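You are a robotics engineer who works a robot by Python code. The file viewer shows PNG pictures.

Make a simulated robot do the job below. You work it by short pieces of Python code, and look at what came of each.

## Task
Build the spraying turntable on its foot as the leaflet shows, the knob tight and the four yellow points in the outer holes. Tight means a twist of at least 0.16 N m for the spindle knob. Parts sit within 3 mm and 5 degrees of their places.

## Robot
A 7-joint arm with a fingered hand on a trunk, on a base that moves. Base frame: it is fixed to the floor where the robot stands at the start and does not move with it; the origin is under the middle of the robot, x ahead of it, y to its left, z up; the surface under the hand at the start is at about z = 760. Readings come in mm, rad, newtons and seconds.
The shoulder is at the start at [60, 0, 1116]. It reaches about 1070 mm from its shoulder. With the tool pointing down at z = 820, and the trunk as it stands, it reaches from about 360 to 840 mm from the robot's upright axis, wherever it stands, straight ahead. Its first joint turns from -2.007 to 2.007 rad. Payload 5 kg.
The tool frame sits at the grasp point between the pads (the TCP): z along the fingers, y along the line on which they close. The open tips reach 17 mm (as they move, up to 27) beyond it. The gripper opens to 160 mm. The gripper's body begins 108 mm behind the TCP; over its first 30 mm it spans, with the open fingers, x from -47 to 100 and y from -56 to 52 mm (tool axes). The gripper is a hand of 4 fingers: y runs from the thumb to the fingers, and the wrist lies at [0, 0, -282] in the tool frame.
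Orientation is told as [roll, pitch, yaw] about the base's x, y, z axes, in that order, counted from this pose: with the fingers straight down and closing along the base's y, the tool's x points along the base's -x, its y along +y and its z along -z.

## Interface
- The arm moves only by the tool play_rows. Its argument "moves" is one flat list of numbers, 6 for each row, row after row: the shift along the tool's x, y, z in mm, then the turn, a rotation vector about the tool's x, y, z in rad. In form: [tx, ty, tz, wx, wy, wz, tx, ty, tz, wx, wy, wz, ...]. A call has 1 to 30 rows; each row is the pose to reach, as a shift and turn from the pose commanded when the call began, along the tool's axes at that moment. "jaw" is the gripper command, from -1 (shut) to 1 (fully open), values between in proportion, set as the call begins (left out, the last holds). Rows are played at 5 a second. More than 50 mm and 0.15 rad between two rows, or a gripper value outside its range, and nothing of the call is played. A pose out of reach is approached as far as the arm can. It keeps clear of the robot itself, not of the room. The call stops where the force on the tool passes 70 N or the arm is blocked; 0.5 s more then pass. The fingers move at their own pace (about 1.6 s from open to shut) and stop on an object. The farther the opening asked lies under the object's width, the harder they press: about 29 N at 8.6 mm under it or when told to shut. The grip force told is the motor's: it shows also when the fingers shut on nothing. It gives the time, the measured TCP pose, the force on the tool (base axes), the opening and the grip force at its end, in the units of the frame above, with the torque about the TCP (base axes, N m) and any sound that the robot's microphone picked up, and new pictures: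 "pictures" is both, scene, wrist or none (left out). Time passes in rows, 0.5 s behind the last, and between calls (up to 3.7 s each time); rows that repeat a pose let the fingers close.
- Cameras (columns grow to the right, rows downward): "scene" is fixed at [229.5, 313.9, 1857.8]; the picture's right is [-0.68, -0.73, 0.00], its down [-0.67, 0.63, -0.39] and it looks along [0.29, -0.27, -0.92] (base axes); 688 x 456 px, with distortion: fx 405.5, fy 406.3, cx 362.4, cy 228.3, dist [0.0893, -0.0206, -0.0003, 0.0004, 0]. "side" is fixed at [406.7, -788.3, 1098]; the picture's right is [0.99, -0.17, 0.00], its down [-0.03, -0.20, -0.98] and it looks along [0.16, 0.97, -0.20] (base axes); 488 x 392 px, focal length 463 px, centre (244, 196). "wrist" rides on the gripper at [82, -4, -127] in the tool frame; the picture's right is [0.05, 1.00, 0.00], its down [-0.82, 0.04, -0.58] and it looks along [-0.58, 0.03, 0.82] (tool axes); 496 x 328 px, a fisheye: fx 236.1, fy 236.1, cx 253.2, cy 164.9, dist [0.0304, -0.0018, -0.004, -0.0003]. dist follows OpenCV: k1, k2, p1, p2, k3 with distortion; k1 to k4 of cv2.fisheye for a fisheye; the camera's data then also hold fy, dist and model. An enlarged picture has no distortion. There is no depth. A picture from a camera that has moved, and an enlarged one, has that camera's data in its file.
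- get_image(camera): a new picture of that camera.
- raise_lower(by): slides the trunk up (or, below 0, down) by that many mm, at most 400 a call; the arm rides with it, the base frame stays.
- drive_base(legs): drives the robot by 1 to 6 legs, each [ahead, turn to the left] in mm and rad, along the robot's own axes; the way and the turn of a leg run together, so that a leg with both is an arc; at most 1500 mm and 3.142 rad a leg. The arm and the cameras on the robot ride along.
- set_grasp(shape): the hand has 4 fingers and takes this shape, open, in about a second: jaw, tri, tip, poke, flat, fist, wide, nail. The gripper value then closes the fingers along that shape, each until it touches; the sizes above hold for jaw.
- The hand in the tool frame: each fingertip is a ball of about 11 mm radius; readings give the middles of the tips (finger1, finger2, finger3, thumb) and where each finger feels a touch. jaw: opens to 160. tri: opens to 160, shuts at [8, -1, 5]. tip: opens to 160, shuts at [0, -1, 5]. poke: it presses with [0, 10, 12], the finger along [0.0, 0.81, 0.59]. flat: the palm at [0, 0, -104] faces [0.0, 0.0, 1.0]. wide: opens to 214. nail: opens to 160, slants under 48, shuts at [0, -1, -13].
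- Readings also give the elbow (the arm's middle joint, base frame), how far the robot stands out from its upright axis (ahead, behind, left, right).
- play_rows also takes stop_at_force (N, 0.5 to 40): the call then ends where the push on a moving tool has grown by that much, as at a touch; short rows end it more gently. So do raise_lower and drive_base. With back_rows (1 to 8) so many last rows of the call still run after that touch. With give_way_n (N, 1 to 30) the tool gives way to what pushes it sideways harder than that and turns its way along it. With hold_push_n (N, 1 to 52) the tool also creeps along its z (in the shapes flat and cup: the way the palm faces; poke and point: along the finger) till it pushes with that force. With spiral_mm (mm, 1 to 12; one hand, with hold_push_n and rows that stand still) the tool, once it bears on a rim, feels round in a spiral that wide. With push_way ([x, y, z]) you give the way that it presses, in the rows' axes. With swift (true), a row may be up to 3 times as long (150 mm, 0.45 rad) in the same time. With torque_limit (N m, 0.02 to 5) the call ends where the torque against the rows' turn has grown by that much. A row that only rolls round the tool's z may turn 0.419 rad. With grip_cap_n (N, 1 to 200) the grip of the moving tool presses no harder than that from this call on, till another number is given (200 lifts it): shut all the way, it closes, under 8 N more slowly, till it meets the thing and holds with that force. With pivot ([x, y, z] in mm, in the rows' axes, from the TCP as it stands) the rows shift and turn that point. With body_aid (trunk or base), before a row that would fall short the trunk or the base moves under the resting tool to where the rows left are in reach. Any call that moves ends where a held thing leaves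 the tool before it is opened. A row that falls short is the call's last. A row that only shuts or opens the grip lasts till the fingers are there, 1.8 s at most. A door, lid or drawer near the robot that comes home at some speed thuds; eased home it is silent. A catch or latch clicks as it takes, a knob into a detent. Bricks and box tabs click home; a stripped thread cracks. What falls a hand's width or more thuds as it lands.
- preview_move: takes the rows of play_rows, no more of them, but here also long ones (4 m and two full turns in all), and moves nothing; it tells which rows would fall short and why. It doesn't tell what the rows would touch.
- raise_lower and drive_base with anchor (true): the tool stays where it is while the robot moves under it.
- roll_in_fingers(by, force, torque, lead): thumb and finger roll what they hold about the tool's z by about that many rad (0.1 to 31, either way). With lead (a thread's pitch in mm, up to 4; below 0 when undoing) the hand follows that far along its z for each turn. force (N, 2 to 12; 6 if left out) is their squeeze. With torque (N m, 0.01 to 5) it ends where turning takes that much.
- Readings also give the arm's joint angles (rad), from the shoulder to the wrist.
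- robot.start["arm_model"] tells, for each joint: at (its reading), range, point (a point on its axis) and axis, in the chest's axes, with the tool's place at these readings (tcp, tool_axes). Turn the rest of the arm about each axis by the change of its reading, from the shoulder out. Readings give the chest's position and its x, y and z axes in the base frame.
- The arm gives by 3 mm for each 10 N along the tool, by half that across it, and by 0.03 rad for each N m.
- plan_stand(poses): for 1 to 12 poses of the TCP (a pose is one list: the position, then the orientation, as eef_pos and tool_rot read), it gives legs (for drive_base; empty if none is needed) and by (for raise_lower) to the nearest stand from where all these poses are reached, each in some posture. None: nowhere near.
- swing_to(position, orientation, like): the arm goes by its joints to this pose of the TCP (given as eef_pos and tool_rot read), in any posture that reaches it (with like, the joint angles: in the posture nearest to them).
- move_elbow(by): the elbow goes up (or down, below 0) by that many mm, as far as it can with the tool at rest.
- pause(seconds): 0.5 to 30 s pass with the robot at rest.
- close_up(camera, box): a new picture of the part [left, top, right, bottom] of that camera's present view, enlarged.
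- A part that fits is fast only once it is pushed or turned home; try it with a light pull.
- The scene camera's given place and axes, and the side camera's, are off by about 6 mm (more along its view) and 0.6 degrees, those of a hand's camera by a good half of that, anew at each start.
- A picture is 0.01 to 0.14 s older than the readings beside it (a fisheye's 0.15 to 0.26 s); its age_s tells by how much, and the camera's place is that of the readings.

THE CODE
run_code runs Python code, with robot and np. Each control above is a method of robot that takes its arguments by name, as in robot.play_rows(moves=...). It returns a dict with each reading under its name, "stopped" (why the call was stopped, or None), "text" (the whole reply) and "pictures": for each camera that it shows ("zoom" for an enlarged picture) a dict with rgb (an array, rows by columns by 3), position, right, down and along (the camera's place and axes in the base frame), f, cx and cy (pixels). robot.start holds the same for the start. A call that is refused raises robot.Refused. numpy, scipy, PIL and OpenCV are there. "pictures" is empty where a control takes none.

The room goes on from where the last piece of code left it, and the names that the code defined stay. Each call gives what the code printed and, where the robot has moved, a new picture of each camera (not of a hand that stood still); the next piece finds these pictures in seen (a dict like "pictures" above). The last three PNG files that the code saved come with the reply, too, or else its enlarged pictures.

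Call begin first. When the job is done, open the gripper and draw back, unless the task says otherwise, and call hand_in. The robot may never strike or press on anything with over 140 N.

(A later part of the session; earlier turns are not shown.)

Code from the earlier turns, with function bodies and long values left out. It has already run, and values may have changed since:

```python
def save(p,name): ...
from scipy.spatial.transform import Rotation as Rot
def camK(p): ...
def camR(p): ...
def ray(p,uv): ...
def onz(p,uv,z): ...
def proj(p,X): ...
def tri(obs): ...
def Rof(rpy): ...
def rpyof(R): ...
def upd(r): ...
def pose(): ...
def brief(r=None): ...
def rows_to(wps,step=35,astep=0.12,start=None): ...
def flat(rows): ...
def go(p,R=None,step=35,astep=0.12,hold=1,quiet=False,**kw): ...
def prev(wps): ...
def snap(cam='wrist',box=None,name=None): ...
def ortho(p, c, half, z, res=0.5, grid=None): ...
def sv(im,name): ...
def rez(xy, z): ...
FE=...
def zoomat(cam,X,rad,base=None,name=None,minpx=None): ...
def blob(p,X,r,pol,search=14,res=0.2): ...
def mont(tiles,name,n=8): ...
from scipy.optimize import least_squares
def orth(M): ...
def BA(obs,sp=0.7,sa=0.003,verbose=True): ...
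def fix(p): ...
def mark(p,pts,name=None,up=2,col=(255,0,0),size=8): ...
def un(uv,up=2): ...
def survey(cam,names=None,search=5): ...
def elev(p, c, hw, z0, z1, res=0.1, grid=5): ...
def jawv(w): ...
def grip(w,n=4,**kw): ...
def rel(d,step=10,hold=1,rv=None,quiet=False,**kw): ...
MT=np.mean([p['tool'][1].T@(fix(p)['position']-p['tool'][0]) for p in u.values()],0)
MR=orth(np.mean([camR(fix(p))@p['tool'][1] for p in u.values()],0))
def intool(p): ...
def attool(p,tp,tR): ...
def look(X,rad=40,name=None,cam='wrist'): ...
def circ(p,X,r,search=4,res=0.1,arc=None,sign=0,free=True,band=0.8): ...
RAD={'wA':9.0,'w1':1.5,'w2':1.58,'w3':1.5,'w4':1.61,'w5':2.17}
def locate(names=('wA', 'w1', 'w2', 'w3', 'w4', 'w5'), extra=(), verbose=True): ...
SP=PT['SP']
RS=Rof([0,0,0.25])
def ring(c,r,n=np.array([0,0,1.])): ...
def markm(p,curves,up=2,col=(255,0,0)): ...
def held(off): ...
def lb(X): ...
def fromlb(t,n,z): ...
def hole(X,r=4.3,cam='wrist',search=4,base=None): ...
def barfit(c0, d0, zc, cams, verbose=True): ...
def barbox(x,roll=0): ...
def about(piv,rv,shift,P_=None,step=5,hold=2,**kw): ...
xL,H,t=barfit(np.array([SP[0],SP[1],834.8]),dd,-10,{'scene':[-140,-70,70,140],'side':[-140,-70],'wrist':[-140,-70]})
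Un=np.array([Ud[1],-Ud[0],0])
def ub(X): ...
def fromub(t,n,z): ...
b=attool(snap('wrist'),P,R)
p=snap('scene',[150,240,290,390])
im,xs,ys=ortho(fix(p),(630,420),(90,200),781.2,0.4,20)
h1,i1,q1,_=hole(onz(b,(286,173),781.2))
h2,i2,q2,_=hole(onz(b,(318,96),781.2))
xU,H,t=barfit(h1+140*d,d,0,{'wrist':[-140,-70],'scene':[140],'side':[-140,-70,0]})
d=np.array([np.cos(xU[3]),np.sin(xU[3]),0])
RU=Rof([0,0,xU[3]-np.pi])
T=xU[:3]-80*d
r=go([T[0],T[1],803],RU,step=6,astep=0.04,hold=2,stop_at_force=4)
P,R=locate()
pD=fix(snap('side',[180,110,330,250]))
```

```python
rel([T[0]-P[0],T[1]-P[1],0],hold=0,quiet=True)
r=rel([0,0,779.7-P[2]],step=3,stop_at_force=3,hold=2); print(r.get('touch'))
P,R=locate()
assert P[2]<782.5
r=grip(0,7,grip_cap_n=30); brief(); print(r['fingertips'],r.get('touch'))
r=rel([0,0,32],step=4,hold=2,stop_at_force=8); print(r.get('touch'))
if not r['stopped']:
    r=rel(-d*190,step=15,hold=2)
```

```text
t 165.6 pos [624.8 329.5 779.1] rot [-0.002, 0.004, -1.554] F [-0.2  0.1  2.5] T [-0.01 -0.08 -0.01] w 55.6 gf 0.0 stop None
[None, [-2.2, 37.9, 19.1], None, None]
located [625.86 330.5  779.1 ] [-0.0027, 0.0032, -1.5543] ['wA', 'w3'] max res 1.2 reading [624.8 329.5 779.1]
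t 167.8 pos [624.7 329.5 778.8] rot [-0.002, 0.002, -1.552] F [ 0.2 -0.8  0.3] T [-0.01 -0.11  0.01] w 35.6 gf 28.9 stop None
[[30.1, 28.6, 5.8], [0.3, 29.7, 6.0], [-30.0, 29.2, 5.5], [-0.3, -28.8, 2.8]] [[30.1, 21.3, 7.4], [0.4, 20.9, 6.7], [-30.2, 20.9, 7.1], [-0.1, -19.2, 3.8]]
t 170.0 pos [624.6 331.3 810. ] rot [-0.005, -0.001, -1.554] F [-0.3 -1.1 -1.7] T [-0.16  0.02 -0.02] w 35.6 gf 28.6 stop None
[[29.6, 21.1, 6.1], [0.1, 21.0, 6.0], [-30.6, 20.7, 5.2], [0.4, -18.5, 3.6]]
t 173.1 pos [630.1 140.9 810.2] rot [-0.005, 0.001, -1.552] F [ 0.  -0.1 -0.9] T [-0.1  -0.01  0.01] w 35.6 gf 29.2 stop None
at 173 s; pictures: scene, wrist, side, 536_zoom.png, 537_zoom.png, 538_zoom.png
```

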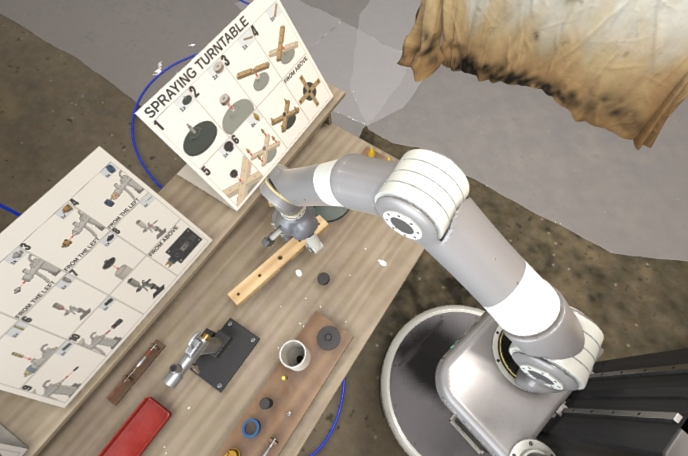

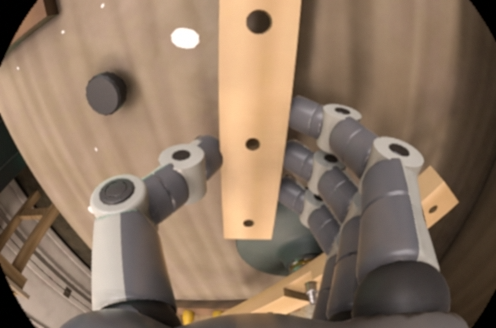

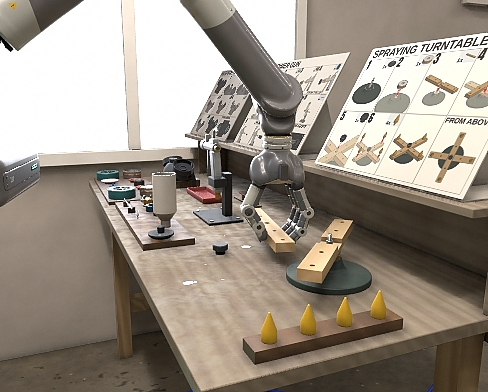

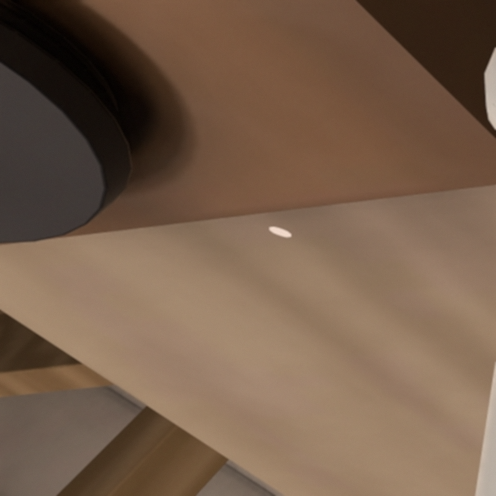

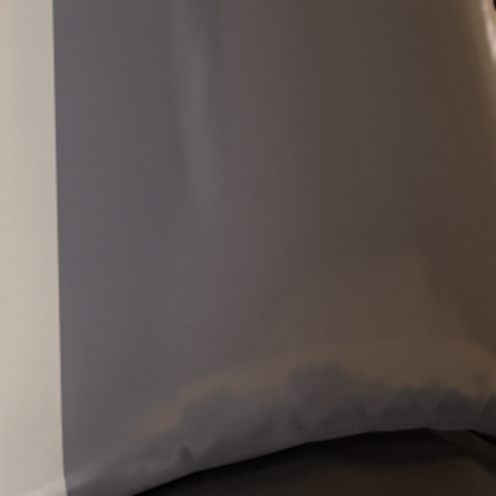

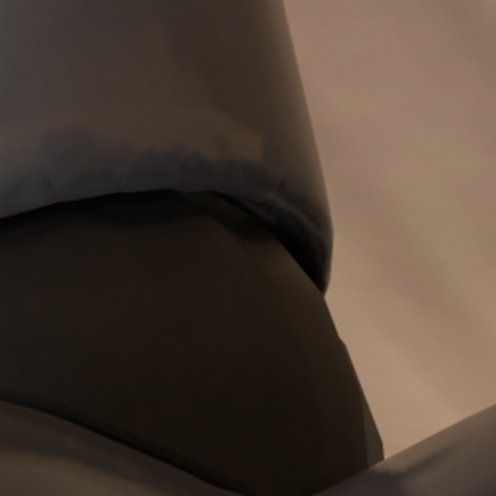

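```python
go([560,120,820],step=15,quiet=True); go([545,100,888],step=15,quiet=True)
hd=xL[3]-np.pi/2; dd=np.array([np.cos(hd),np.sin(hd),0])
RP=Rof([0,0,hd-np.pi]); T=SP-80*dd; T[2]=885
go([545,100,888],Rof([0,0,-2.6]),astep=0.08,hold=0,quiet=True); r=go([560,80,888],RP,astep=0.08); print(r['joint angles'])
r=go(T,RP,step=12,hold=3); print(r['fingertips'],r.get('touch'),r['joint angles'])
P,R=locate()
x,H,t=barfit(P+R@[80,0.8,-2],R[:,0],0,{'wrist':[-140,-70,0],'scene':[-140,70,140],'side':[-140,70,140]}); mont(t,'a.png',5)
zs=look([SP[0],SP[1],850],170,'b.png',cam='side')
```

```text
t 182.6 pos [561.6  82.1 887.7] rot [0.002, 0.003, 2.605] F [ 0.2  0.  -2. ] T [0.04 0.1  0.03] w 35.1 gf 29.8 stop None
[-0.595, 0.555, -0.531, 1.925, 0.155, 0.89, 1.719]
t 184.6 pos [631.7  39.8 884.9] rot [-0.005, -0.002, 2.605] F [-0.7 -0.1 -1.3] T [ 0.06  0.09 -0.02] w 35.1 gf 28.6 stop None
[[30.4, 28.3, 5.9], [0.0, 27.8, 5.3], [-29.4, 27.5, 6.0], [0.2, -29.5, 4.5]] [[29.8, 19.2, 6.0], [0.5, 19.3, 5.5], [-29.7, 19.8, 5.7], [0.3, -20.5, 4.2]] [-0.442, 0.686, -0.504, 1.698, 0.152, 1.012, 1.593]
located [633.22  39.16 884.52] [-0.0051, 0.0002, 2.605] ['w2', 'w3'] max res 0.8 reading [631.7  39.8 884.9]
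bar top middle [702.54  -2.   883.78] hole [702.54  -2.   883.78] heading -0.5337 slope -0.0377 res 1.9 4
at 185 s; pictures: scene, wrist, side, a.png, b.png
```

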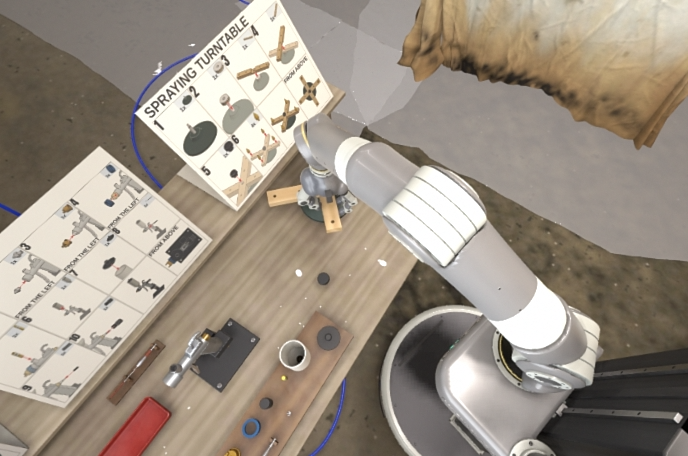

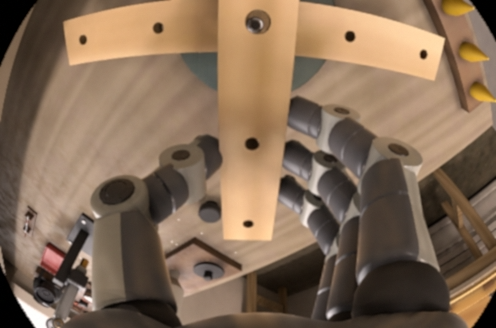

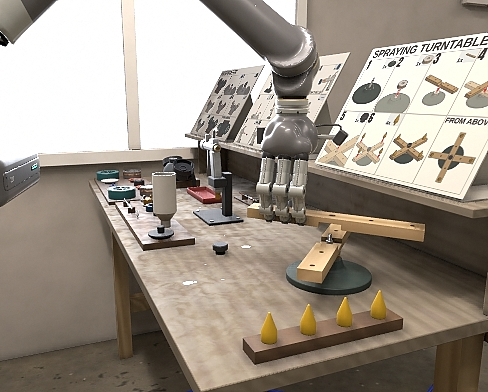

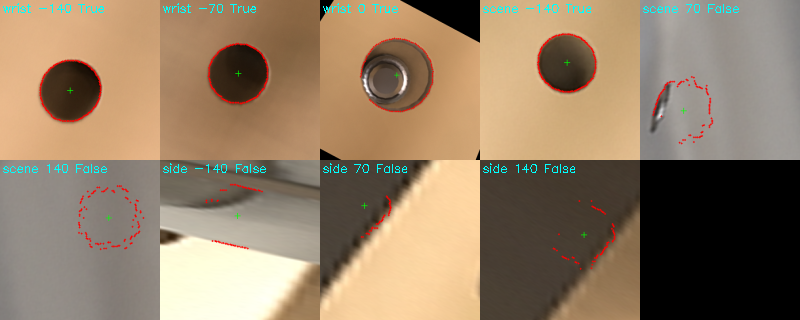

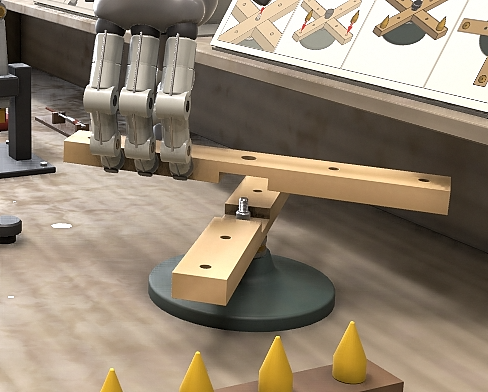

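```python
def dir3(x): return np.array([np.cos(x[3])*np.cos(x[4]),np.sin(x[3])*np.cos(x[4]),np.sin(x[4])])
x,H,t=barfit(x[:3],dir3(x),0,{'wrist':[-140,-70,0],'scene':[-140],'side':[0,70,140]})
dd=np.array([np.cos(x[3]),np.sin(x[3]),0])
offU=R.T@(H-P); dU=R.T@dir3(x)
about(H,np.cross(dd,[0,0,1])*(-x[4]),[SP[0]-H[0],SP[1]-H[1],-14])
P,R=locate()
x,H,t=barfit(P+R@offU,R@dU,0,{'wrist':[-140,-70,0],'scene':[-140],'side':[0,70,140]})
xL,HL,t2=barfit(xL[:3],dir3(xL),-10,{'wrist':[-140,-70,70,140]})
xL2,HL,t3=barfit(xL[:3],dir3(xL),-10,{'scene':[140],'side':[-140,-70]})
mont(t+t2+t3,'a.png',7); print('angle err',xL[3]-x[3]-np.pi/2)
zs=look([SP[0],SP[1],845],45,cam='side'); sv(markm(fix(zs),[ring(H,6.4)]),'b.png')
```

```text
bar top middle [702.52  -2.   883.72] hole [702.52  -2.   883.72] heading -0.5338 slope -0.0379 res 1.8 4
t 185.9 pos [630.4  42.1 868.4] rot [0.0, 0.032, 2.604] F [-0.6 -0.8 -0.9] T [0.11 0.13 0.01] w 35.1 gf 29.4 stop None
located [631.86  41.72 868.12] [-0.002, 0.0345, 2.605] ['w2', 'w3'] max res 1.3 reading [630.4  42.1 868.4]
bar top middle [701.04   0.55 870.1 ] hole [701.04   0.55 870.1 ] heading -0.5344 slope -0.0025 res 0.9 7
bar top middle [700.43   0.64 835.01] hole [700.43   0.65 825.01] heading 1.0354 slope 0.0006 res 0.2 4
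bar top middle [700.46   0.33 835.4 ] hole [700.46   0.32 825.4 ] heading 1.0357 slope -0.0002 res 0.0 3
angle err -0.0009769079517187862
at 186 s; pictures: scene, wrist, side, a.png, b.png
```

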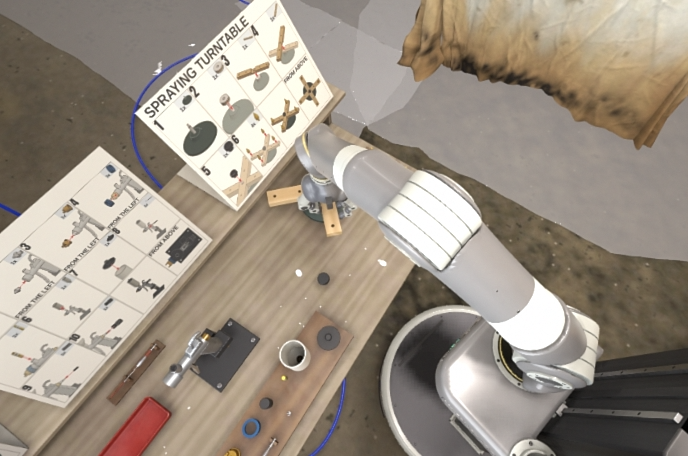

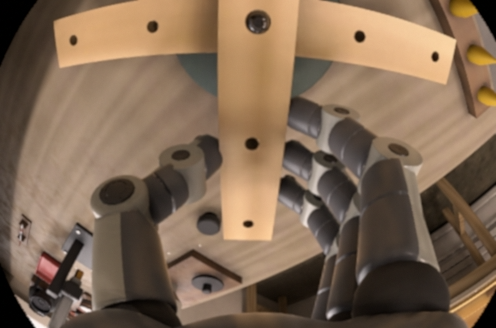

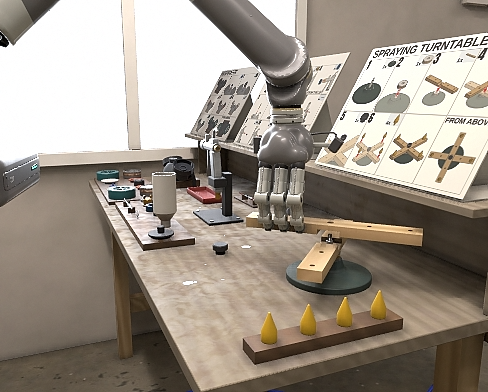

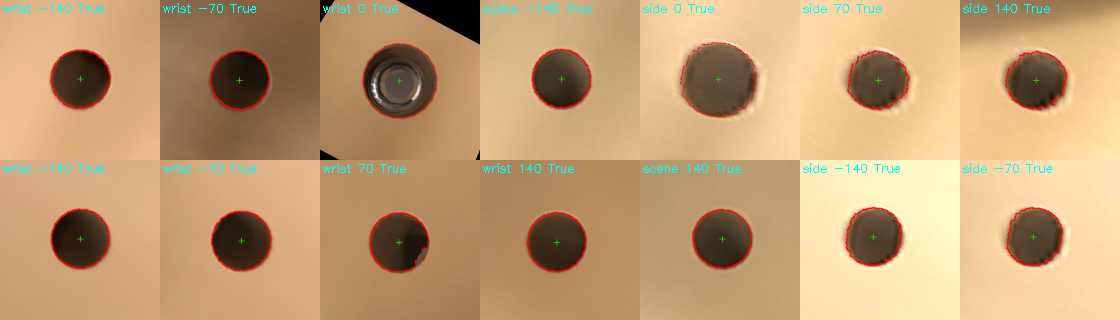

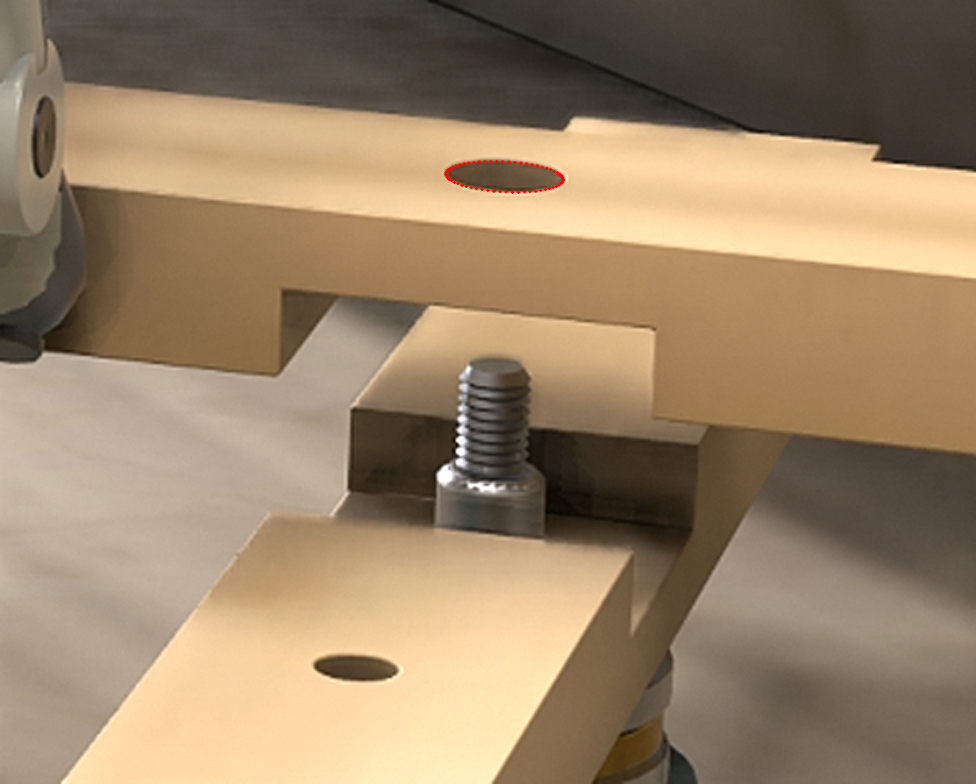

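```python
offU=R.T@(H-P); dU=R.T@dir3(x)
rel([xL[0]-H[0],xL[1]-0.2-H[1],-12.5],step=3,hold=2)
P,R=locate()
x,H,t=barfit(P+R@offU,R@dU,0,{'wrist':[-140,-70,0],'scene':[-140],'side':[0,70,140]})
xL,HL,t2=barfit(xL[:3],dir3(xL),-10,{'wrist':[-140,-70,70,140]})
e=xL[:2]-H[:2]; print(e,'angle err',xL[3]-x[3]-np.pi/2)
rel([e[0],e[1]-0.1,0],hold=1,quiet=True)
r=rel([0,0,-24],step=1.2,stop_at_force=3,hold=2); print(r.get('touch'))
P,R=locate()
x,H,t=barfit(P+R@offU,R@dU,0,{'wrist':[-140,-70],'scene':[-140],'side':[70,140]})
xL,HL,t2=barfit(xL[:3],dir3(xL),-10,{'wrist':[-140,-70,70,140]})
zs=look([SP[0],SP[1],835],55,'a.png',cam='side')
```

```text
t 187.4 pos [629.   40.5 854.6] rot [0.0, 0.032, 2.604] F [ 0.3 -0.1 -1. ] T [0.05 0.09 0.01] w 35.1 gf 29.2 stop None
located [630.43  41.21 855.17] [-0.0019, 0.0336, 2.605] ['w2', 'w3'] max res 0.7 reading [629.   40.5 854.6]
bar top middle [699.86   0.1  857.31] hole [699.86   0.1  857.31] heading -0.5373 slope -0.0055 res 2.4 6
bar top middle [700.25   0.98 834.48] hole [700.25   0.98 824.48] heading 1.0359 slope 0.0007 res 0.2 4
[0.38 0.88] angle err 0.0024342580421254922
t 191.5 pos [628.7  41.7 841.4] rot [0.0, 0.037, 2.603] F [ 1.8 -1.1 -1. ] T [-0.04  0.   -0.09] w 35.1 gf 29.3 stop stopped in row 15: the force on the tool changed by as much as was asked; the commanded pose now lies on the row's line, as far along as the tool got
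[[29.8, 19.5, 6.0], [0.4, 19.3, 6.6], [-30.2, 20.0, 5.9], [-0.1, -20.6, 3.8]]
located [630.6   41.88 841.17] [-0.0022, 0.0391, 2.6029] ['w2', 'w3'] max res 1.0 reading [628.7  41.7 841.4]
bar top middle [700.45   0.67 846.61] hole [700.45   0.67 846.61] heading -0.5382 slope 0.0246 res 0.3 3
bar top middle [700.16   0.72 834.64] hole [700.16   0.72 824.64] heading 1.0364 slope 0.0004 res 0.1 4
at 191 s; pictures: scene, wrist, side, a.png
```

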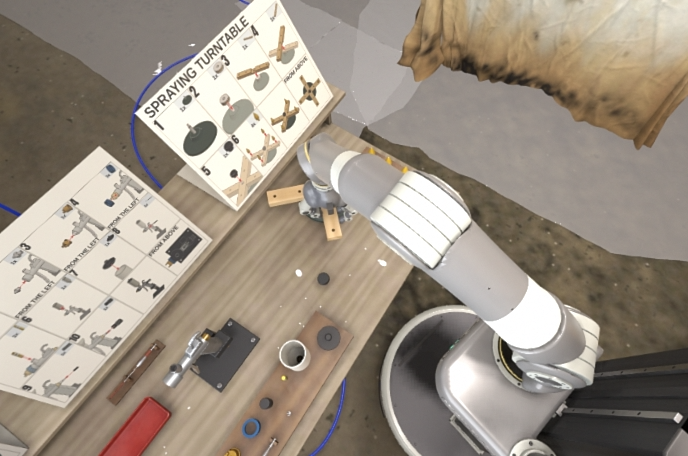

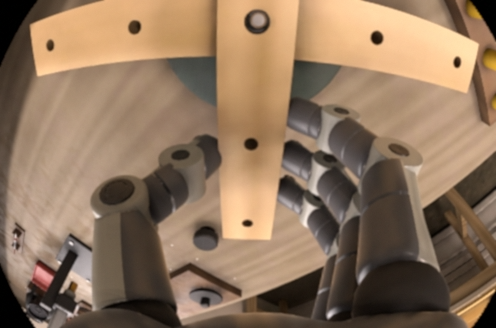

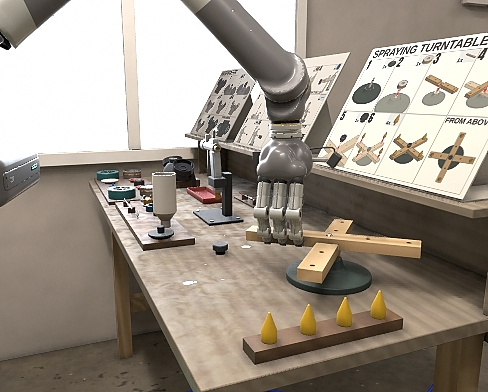

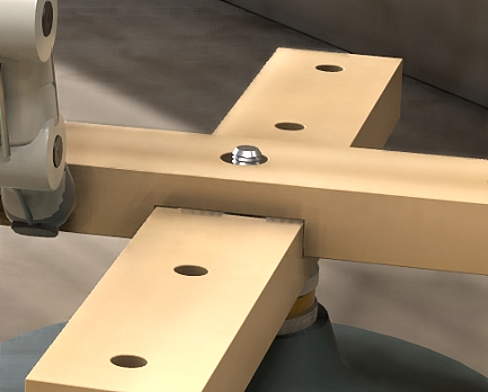

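```python
zw=look(H,22); W=attool(zw,P,R)
ch,im,q=circ(W,H,6.4,search=2); c,im2,q2=circ(W,SP,3,search=1.5); print(ch,q,c,q2,c-ch, R.T@(c-ch))
sv(markm(W,[ring(ch,6.4),ring(c,3)],1),'a.png')
r=upd(robot.pause(seconds=1.5)); print(r['text'])
zs=look([SP[0],SP[1],835],25,'b.png',cam='side')
```

```text
[699.89   0.8  846.61] (np.float64(6.2), 87) [700.27   0.22 848.37] (np.float64(3.94), 117) [ 0.38 -0.59  1.76] [ 0.7   0.3  -1.73]
time_s: 193.0
eef_pos: [628.6, 41.9, 841.3]
tool_rot: [0.0, 0.037, 2.601]
contact_force: [1.6, -2.9, 0.6]
mean force: [1.5, -1.61, -0.13]
torque: [-0.03, -0.02, -0.05]
grip_width: 35.1
finger_force: 29.4
shape: jaw
fingertips: [[29.5, 26.7, 6.5], [0.0, 27.8, 5.3], [-29.4, 27.5, 6.0], [0.2, -29.5, 4.5]]
touch: [[30.0, 20.1, 5.9], [0.1, 19.4, 5.7], [-29.9, 19.7, 6.1], [0.0, -20.1, 4.3]]
joint angles: [-0.454, 0.738, -0.487, 1.747, 0.23, 0.859, 1.628]
elbow: [324.5, 109.1, 1378.5]
trunk travel left (down, up): [-725.0, 265.0]
robot x, y, heading: [4.5, -2.4, -0.0]
stands out: [724.0, 302.0, 345.0, 345.0]
chest position: [0.2, -0.2, 1116.1]
chest axes: [[1.0, 0.0, -0.0002], [0.0, 1.0, 0.0], [0.0002, 0.0, 1.0]]
at 193 s; pictures: scene, wrist, side, a.png, b.png
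```

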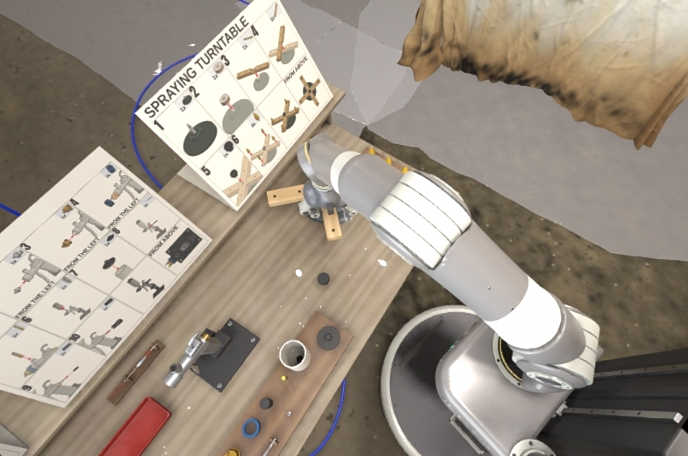

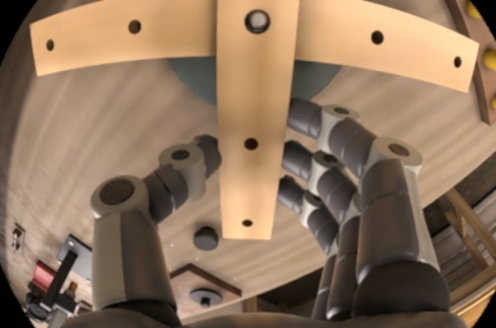

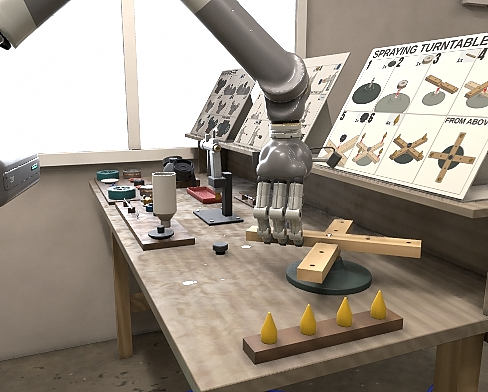

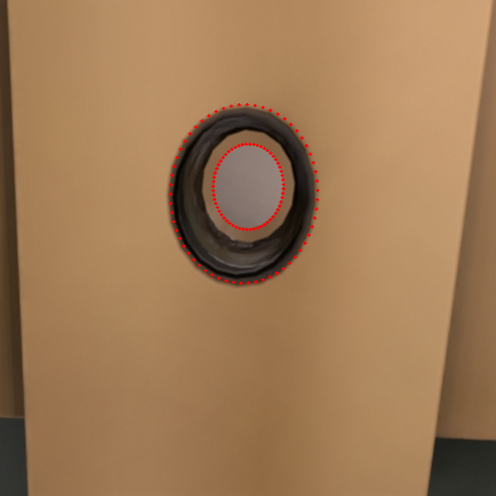

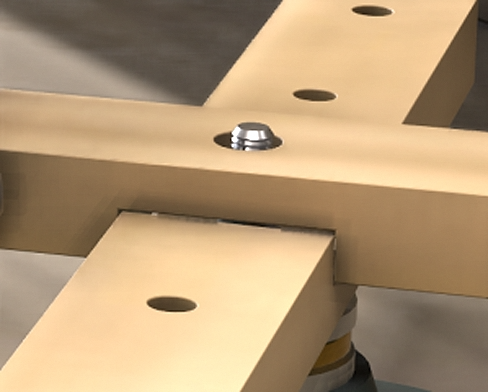

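```python
r=about(H,np.cross(dd,[0,0,1])*(-0.02),dd*1.0+R[:,1]*0.4,hold=3); print(r.get('mean force'))
r=rel([0,0,-12],step=0.8,stop_at_force=3.5,hold=2); print(r.get('mean force'))
P,R=locate()
x,H,t=barfit(P+R@offU+[0,0,1],dd,0,{'wrist':[-140,-70],'scene':[-140],'side':[70,140]})
zs=look([SP[0],SP[1],835],55,'a.png',cam='side')
```

```text
t 193.8 pos [628.5  42.4 842. ] rot [-0.007, 0.015, 2.602] F [ 1.   0.2 -1.9] T [ 0.04  0.12 -0.02] w 35.0 gf 29.5 stop None
[0.55, -0.68, -1.48]
t 197.4 pos [630.8  43.3 831.4] rot [-0.004, 0.02, 2.602] F [-0.3  0.3  1.3] T [-0.03  0.   -0.07] w 35.1 gf 29.2 stop stopped in row 16: the force on the tool changed by as much as was asked; the commanded pose now lies on the row's line, as far along as the tool got
None
located [631.4   42.04 831.58] [-0.0053, 0.0217, 2.6037] ['w2', 'w3'] max res 1.0 reading [630.8  43.3 831.4]
bar top middle [701.23   1.22 834.78] hole [701.23   1.22 834.78] heading -0.5339 slope 0.0027 res 2.3 5
at 197 s; pictures: scene, wrist, side, a.png
```

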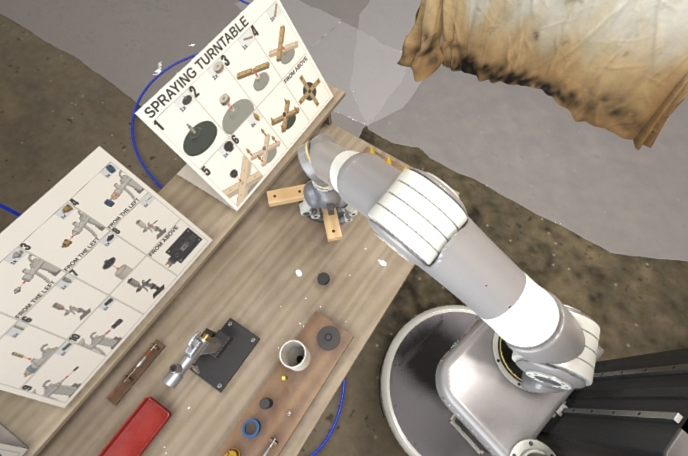

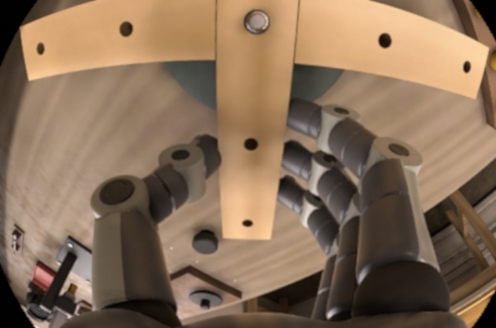

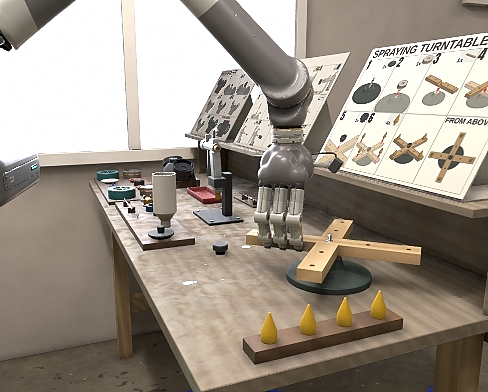

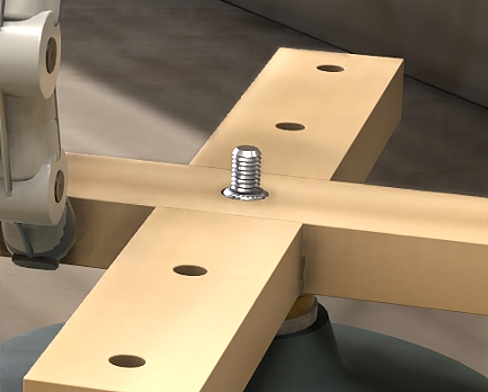

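```python
r=grip(42,4); r=grip(58,4); brief()
rel([0,0,45],step=10,quiet=True); go([560,80,910],RP,quiet=True)
go([530,120,910],Rof([0,0,-2.1]),hold=0,quiet=True); RK=Rof([0,0,-0.5]); go([520,160,900],RK,quiet=True)
upd(robot.set_grasp(shape='tip'))
K=np.array([514.9,171.5,783.4])
r=go([K[0],K[1],815],RK,step=15,jaw=jawv(52),hold=4)
P,R=locate()
zw=look(K,28); W=attool(zw,P,R); c,im,q=circ(W,K,15,search=3); print(c,q); sv(im,'a.png')
xU,H,t=barfit(x[:3],dd,0,{'scene':[-140,-70,70,140],'side':[-140,-70,70,140]})
xL,HL,t2=barfit(xL[:3],dir3(xL),-10,{'scene':[-140,-70,70,140],'side':[-140,-70,70,140]})
```

```text
t 200.2 pos [630.9  43.4 831.2] rot [-0.004, 0.018, 2.602] F [-0.5 -0.5  1. ] T [ 0.   -0.01  0.  ] w 57.5 gf 0.0 stop None
t 213.1 pos [512.5 172.7 815.8] rot [0.001, -0.001, -0.496] F [ 0.2 -0.2  0.5] T [ 0.02 -0.02  0.  ] w 45.3 gf 0.1 stop None
located [513.91 173.3  815.44] [0.0007, 0.0, -0.498] ['w1', 'w2', 'w4', 'w5'] max res 1.1 reading [512.5 172.7 815.8]
[515.08 172.   783.4 ] (np.float64(15.07), 61)
bar top middle [700.93   0.87 835.2 ] hole [700.93   0.87 835.2 ] heading -0.5413 slope 0.0019 res 0.7 6
bar top middle [700.53   0.5  835.35] hole [700.53   0.5  825.35] heading 1.0341 slope -0.0 res 0.6 7
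at 213 s; pictures: scene, wrist, side, a.png
```

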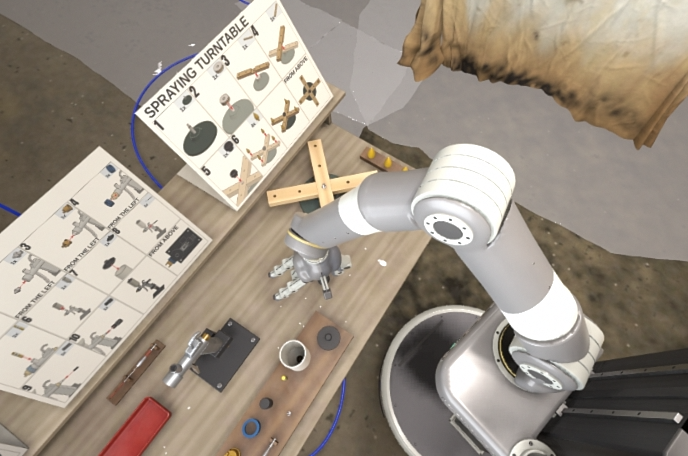

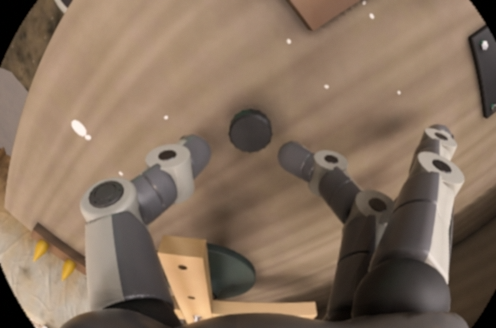

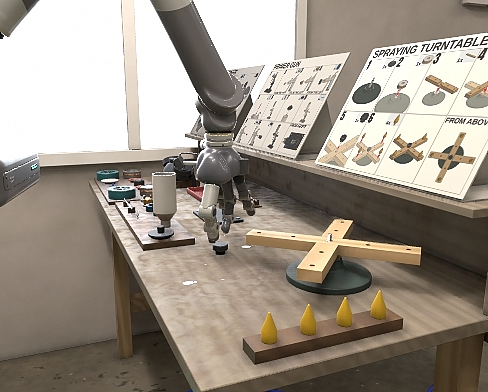

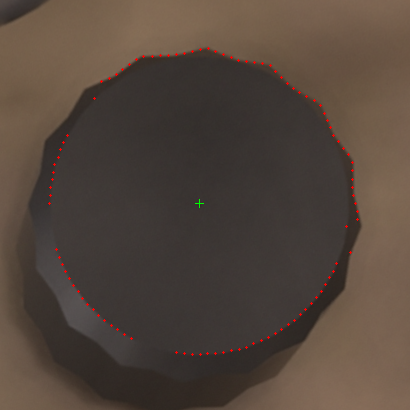

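```python
K=np.array([514.95,171.8,783.4]); T=K-R@[-0.2,-0.6,0]
r=rel([T[0]-P[0],T[1]-P[1],792-P[2]],step=6,hold=2)
P,R=locate()
r=rel([T[0]-P[0],T[1]-P[1],782-P[2]],step=2,hold=2,stop_at_force=3)
P,R=locate()
r=grip(20,8,grip_cap_n=10); brief(); print(r['fingertips'],r.get('touch'))
r=rel([0,0,25],step=5,hold=2); print(r.get('touch'))
P,R=locate()
zw=look(P,28,'a.png'); zs=look(P+[0,0,-10],30,'b.png',cam='side')
```

```text
t 214.6 pos [514.3 172.1 791.1] rot [-0.001, 0.001, -0.495] F [-1.3 -0.2  0.3] T [-0.01 -0.03  0.01] w 51.0 gf 0.0 stop None
located [514.39 172.13 791.56] [-0.0003, 0.0006, -0.498] ['w1', 'w2', 'w4'] max res 0.8 reading [514.3 172.1 791.1]
t 216.2 pos [516.  172.1 782. ] rot [0.001, 0.0, -0.495] F [ 1.4 -1.   0.3] T [-0.02  0.01  0.03] w 51.0 gf 0.1 stop None
located [515.95 171.59 783.22] [0.0008, -0.0005, -0.4977] ['w1', 'w2', 'w4'] max res 1.5 reading [516.  172.1 782. ]
t 218.6 pos [515.9 172.  782. ] rot [0.001, 0.0, -0.495] F [ 0.1 -0.3  0.7] T [ 0.01 -0.01  0.  ] w 29.6 gf 10.1 stop None
[[30.3, 102.6, 2.0], [0.4, 24.2, 6.4], [-29.7, 96.4, 3.5], [0.1, -27.4, 3.5]] [None, [1.7, 15.6, 5.8], None, [-1.3, -15.9, 4.1]]
t 220.1 pos [515.6 172.  806.9] rot [0.001, 0.0, -0.495] F [0.2 0.3 0.7] T [ 0.   -0.01  0.01] w 29.6 gf 10.4 stop None
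[None, [0.9, 15.4, 6.1], None, [-1.5, -15.8, 3.5]]
located [515.22 171.95 808.12] [0.0041, -0.0083, -0.4984] ['wA', 'w1', 'w2', 'w4'] max res 39.7 reading [515.6 172.  806.9]
at 220 s; pictures: scene, wrist, side, a.png, b.png
```

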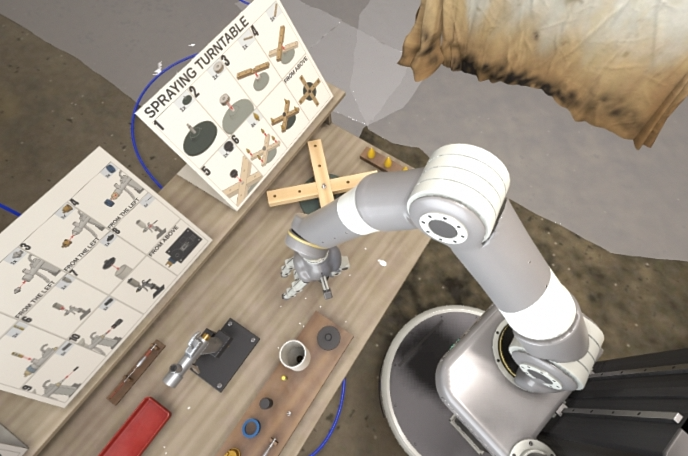

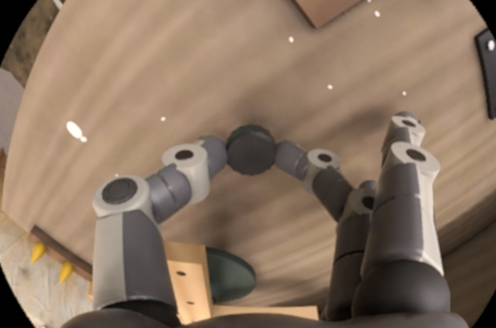

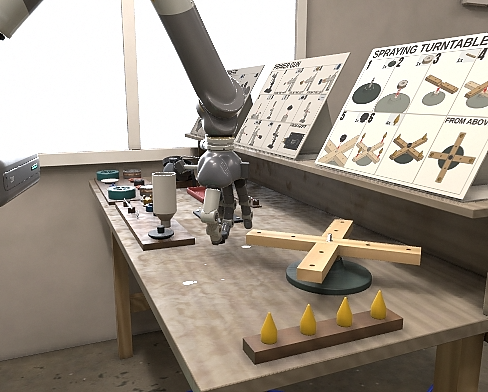

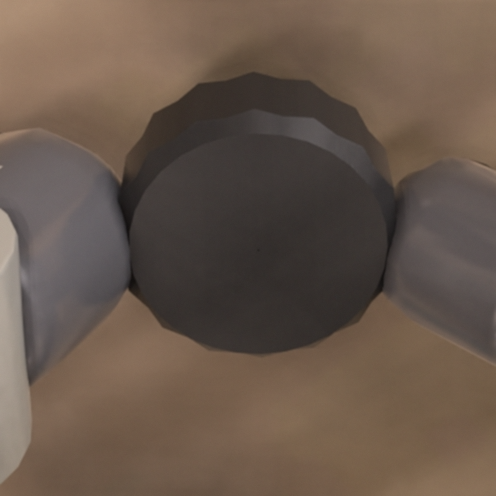

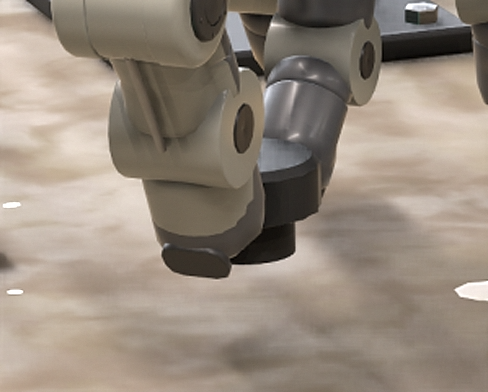

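```python
def locate(names=('wA','w1','w2','w3','w4','w5'),extra=(),verbose=True):
    tp,tR=pose(); base=snap('wrist'); bf=fix(base)
    R2=camR(bf).T@MR; tp2=bf['position']-R2@MT
    tp=(tp+tp2)/2; tR=orth(tR+R2); obs=list(extra); used=['x']*len(obs)
    for n in names:
        X,r,pol=FE[n]; z=zoomat('wrist',X,20,attool(base,tp,tR))
        if z is None: continue
        q=attool(z,tp,tR); c,im,qq=blob(q,X,r,pol,4)
        if c is None or abs(qq[0]-RAD[n])>0.25 or qq[1]<25: continue
        obs.append((X,z,proj(q,c)[0])); used.append(n)
    def res(x):
        R=Rot.from_rotvec(x[3:]).as_matrix()@tR; out=[]
        for X,z,uv in obs:
            o,v=ray(attool(z,tp+x[:3],R),uv); e=X-o; out+=list((e-v*(e@v))/0.1)
        return np.r_[out,x[:3]/0.6,x[3:]/0.002]
    while True:
        s=least_squares(res,np.zeros(6),loss='soft_l1',f_scale=2,x_scale=[1,1,1,.003,.003,.003])
        e=np.linalg.norm(s.fun[:-6].reshape(-1,3),axis=1)
        if len(e) and e.max()>4: k=int(e.argmax()); obs.pop(k); used.pop(k)
        else: break
    P=tp+s.x[:3]; R=Rot.from_rotvec(s.x[3:]).as_matrix()@tR
    if verbose: print('located',P,np.round(rpyof(R),4).tolist(),used,'max res',round(np.abs(s.fun).max(),1),'reading',pose()[0])
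    return P,R
go([530,150,890],step=20,quiet=True); go([620,40,890],RS,quiet=True,step=25)
r=go([SP[0],SP[1],878],RS,step=12,hold=3); print(r.get('touch'),r['joint angles'])
P,R=locate()
zw=look(P,26); W=attool(zw,P,R); c,im,q=circ(W,P+[0,0,0.3],15,search=2); print(c,q,R.T@(c-P))
zs=look(P+[0,0,-15],30,cam='side')
def knobcv(c,n=np.array([0,0,1.])): return [ring(c,15,n),ring(c-n*12,17,n),ring(c-n*22,11,n),np.array([c])]
sv(markm(W,knobcv(c)),'a.png'); sv(markm(fix(zs),knobcv(c)+[ring(SP,3)]),'b.png')
```

```text
t 225.9 pos [699.8  -1.  875.9] rot [0.0, 0.004, 0.252] F [ 0.2 -0.3 -0.9] T [ 0.02 -0.01  0.03] w 29.6 gf 10.1 stop None
[None, [1.2, 16.5, 5.8], None, [-1.4, -16.0, 3.9]] [0.192, 0.806, 0.293, 1.422, -0.562, 1.119, -1.958]
located [699.99  -0.14 877.65] [0.002, 0.0046, 0.2512] ['wA', 'w1', 'w2'] max res 1.3 reading [699.8  -1.  875.9]
[699.53  -0.25 877.95] (np.float64(15.2), 50) [ 0.47  0.02 -0.3 ]
at 226 s; pictures: scene, wrist, side, a.png, b.png
```

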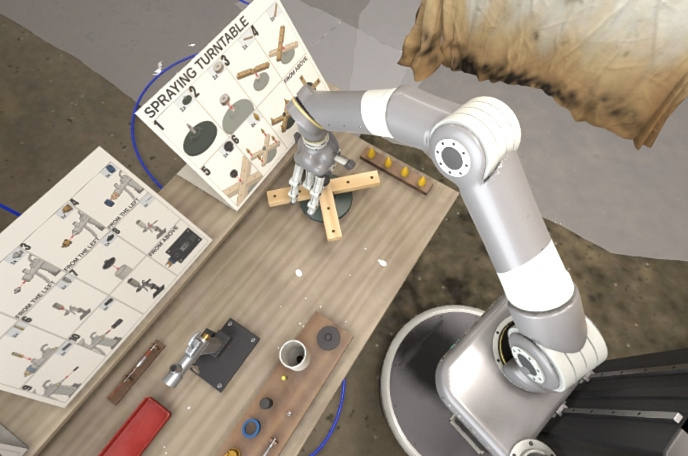

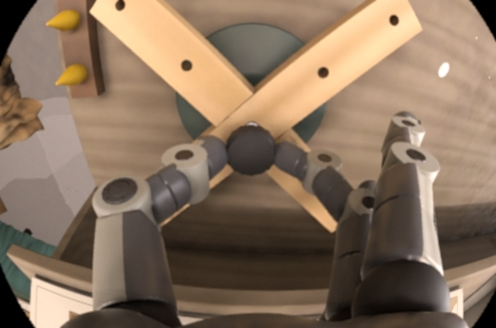

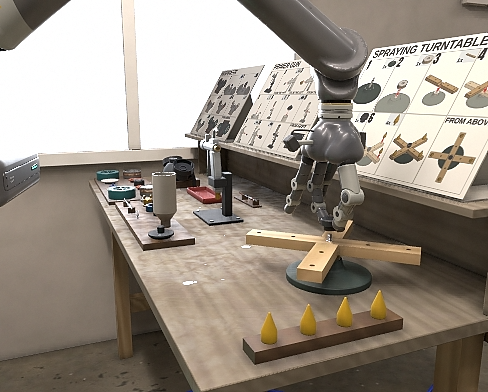

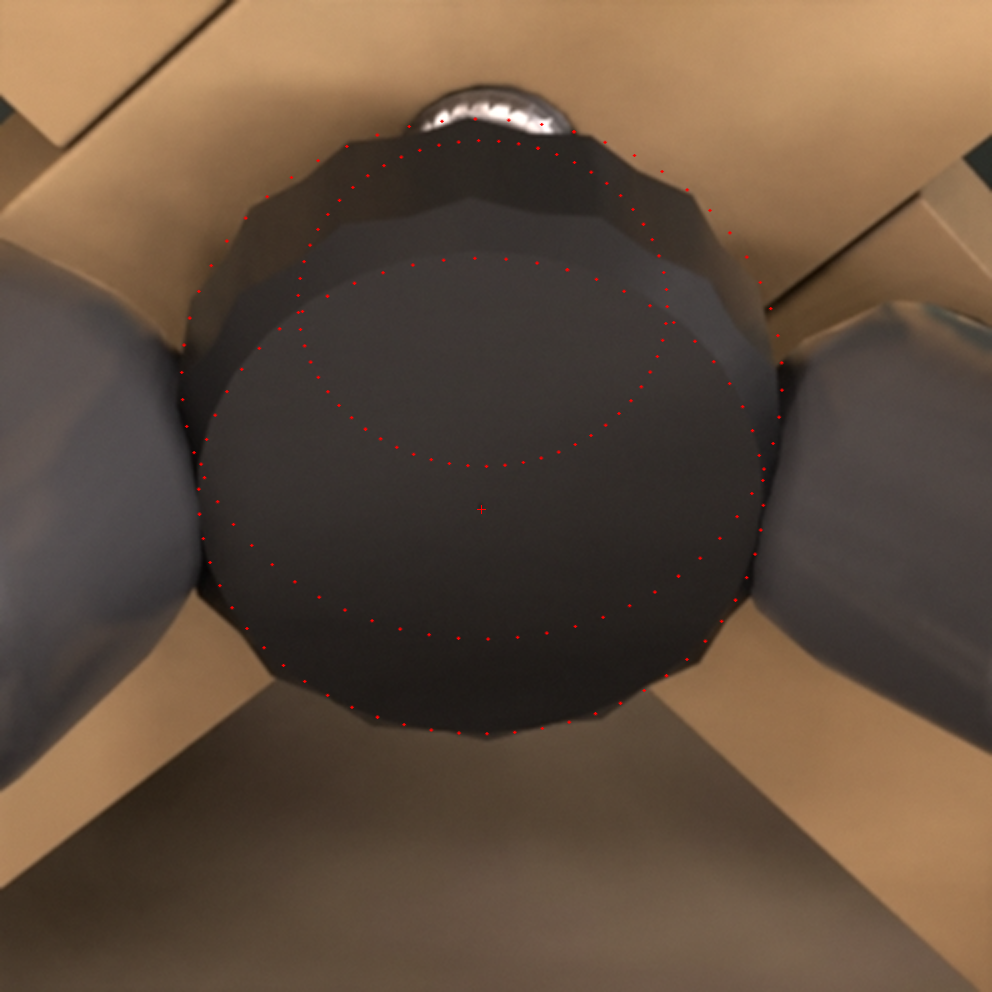

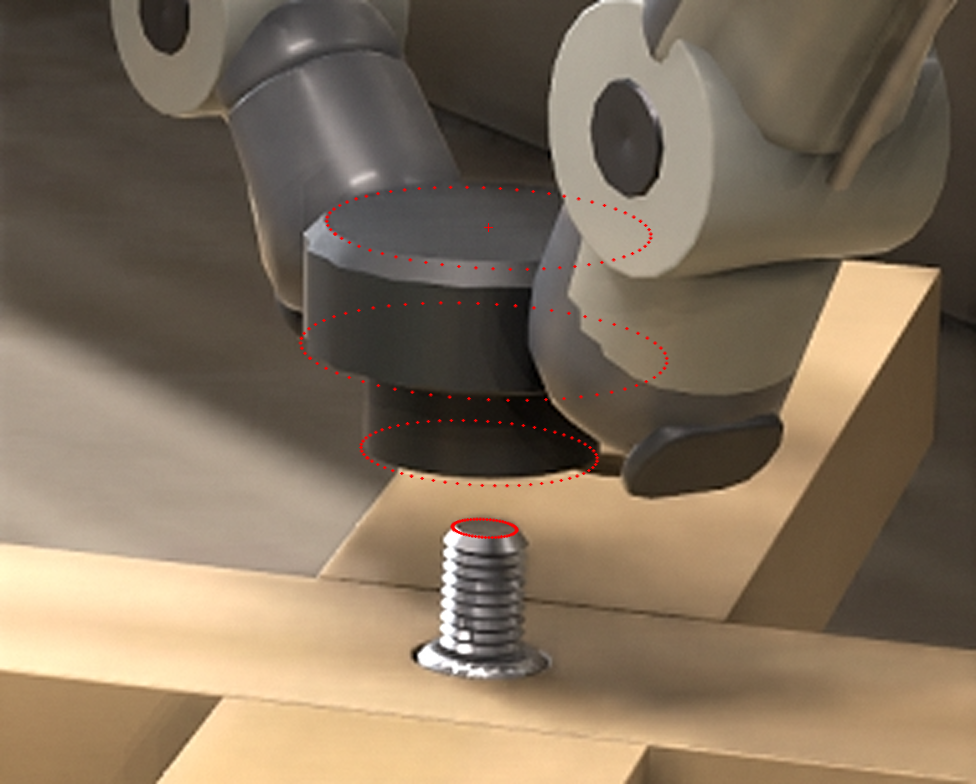

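```python
kb=c+[0.55,0,-21.5]
about(kb,np.array([-0.247,0.969,0])*0.02,[SP[0]+0.1-kb[0],SP[1]+0.15-kb[1],-5],hold=2)
P,R=locate()
zs=look(P+[0,0,-15],30,cam='side'); zw=look(P,26); W=attool(zw,P,R); c,im,q=circ(W,P+[0,0,0.6],15,search=2); print(c,q,R.T@(c-P))
sv(markm(fix(zs),knobcv(np.array([SP[0],SP[1],c[2]]))+[ring(SP,3)]),'a.png')
sv(markm(W,knobcv(np.array([SP[0],SP[1],c[2]])),1),'b.png')
```

```text
t 226.8 pos [701.3   1.3 871.6] rot [-0.001, 0.021, 0.252] F [ 0.4  0.3 -0.3] T [0.03 0.   0.  ] w 29.2 gf 9.8 stop None
located [700.64   0.68 872.01] [0.0016, 0.0226, 0.2519] ['wA', 'w1', 'w2'] max res 1.2 reading [701.3   1.3 871.6]
[699.95  -0.02 872.61] (np.float64(15.03), 46) [ 0.85 -0.5  -0.58]
at 227 s; pictures: scene, wrist, side, a.png, b.png
```

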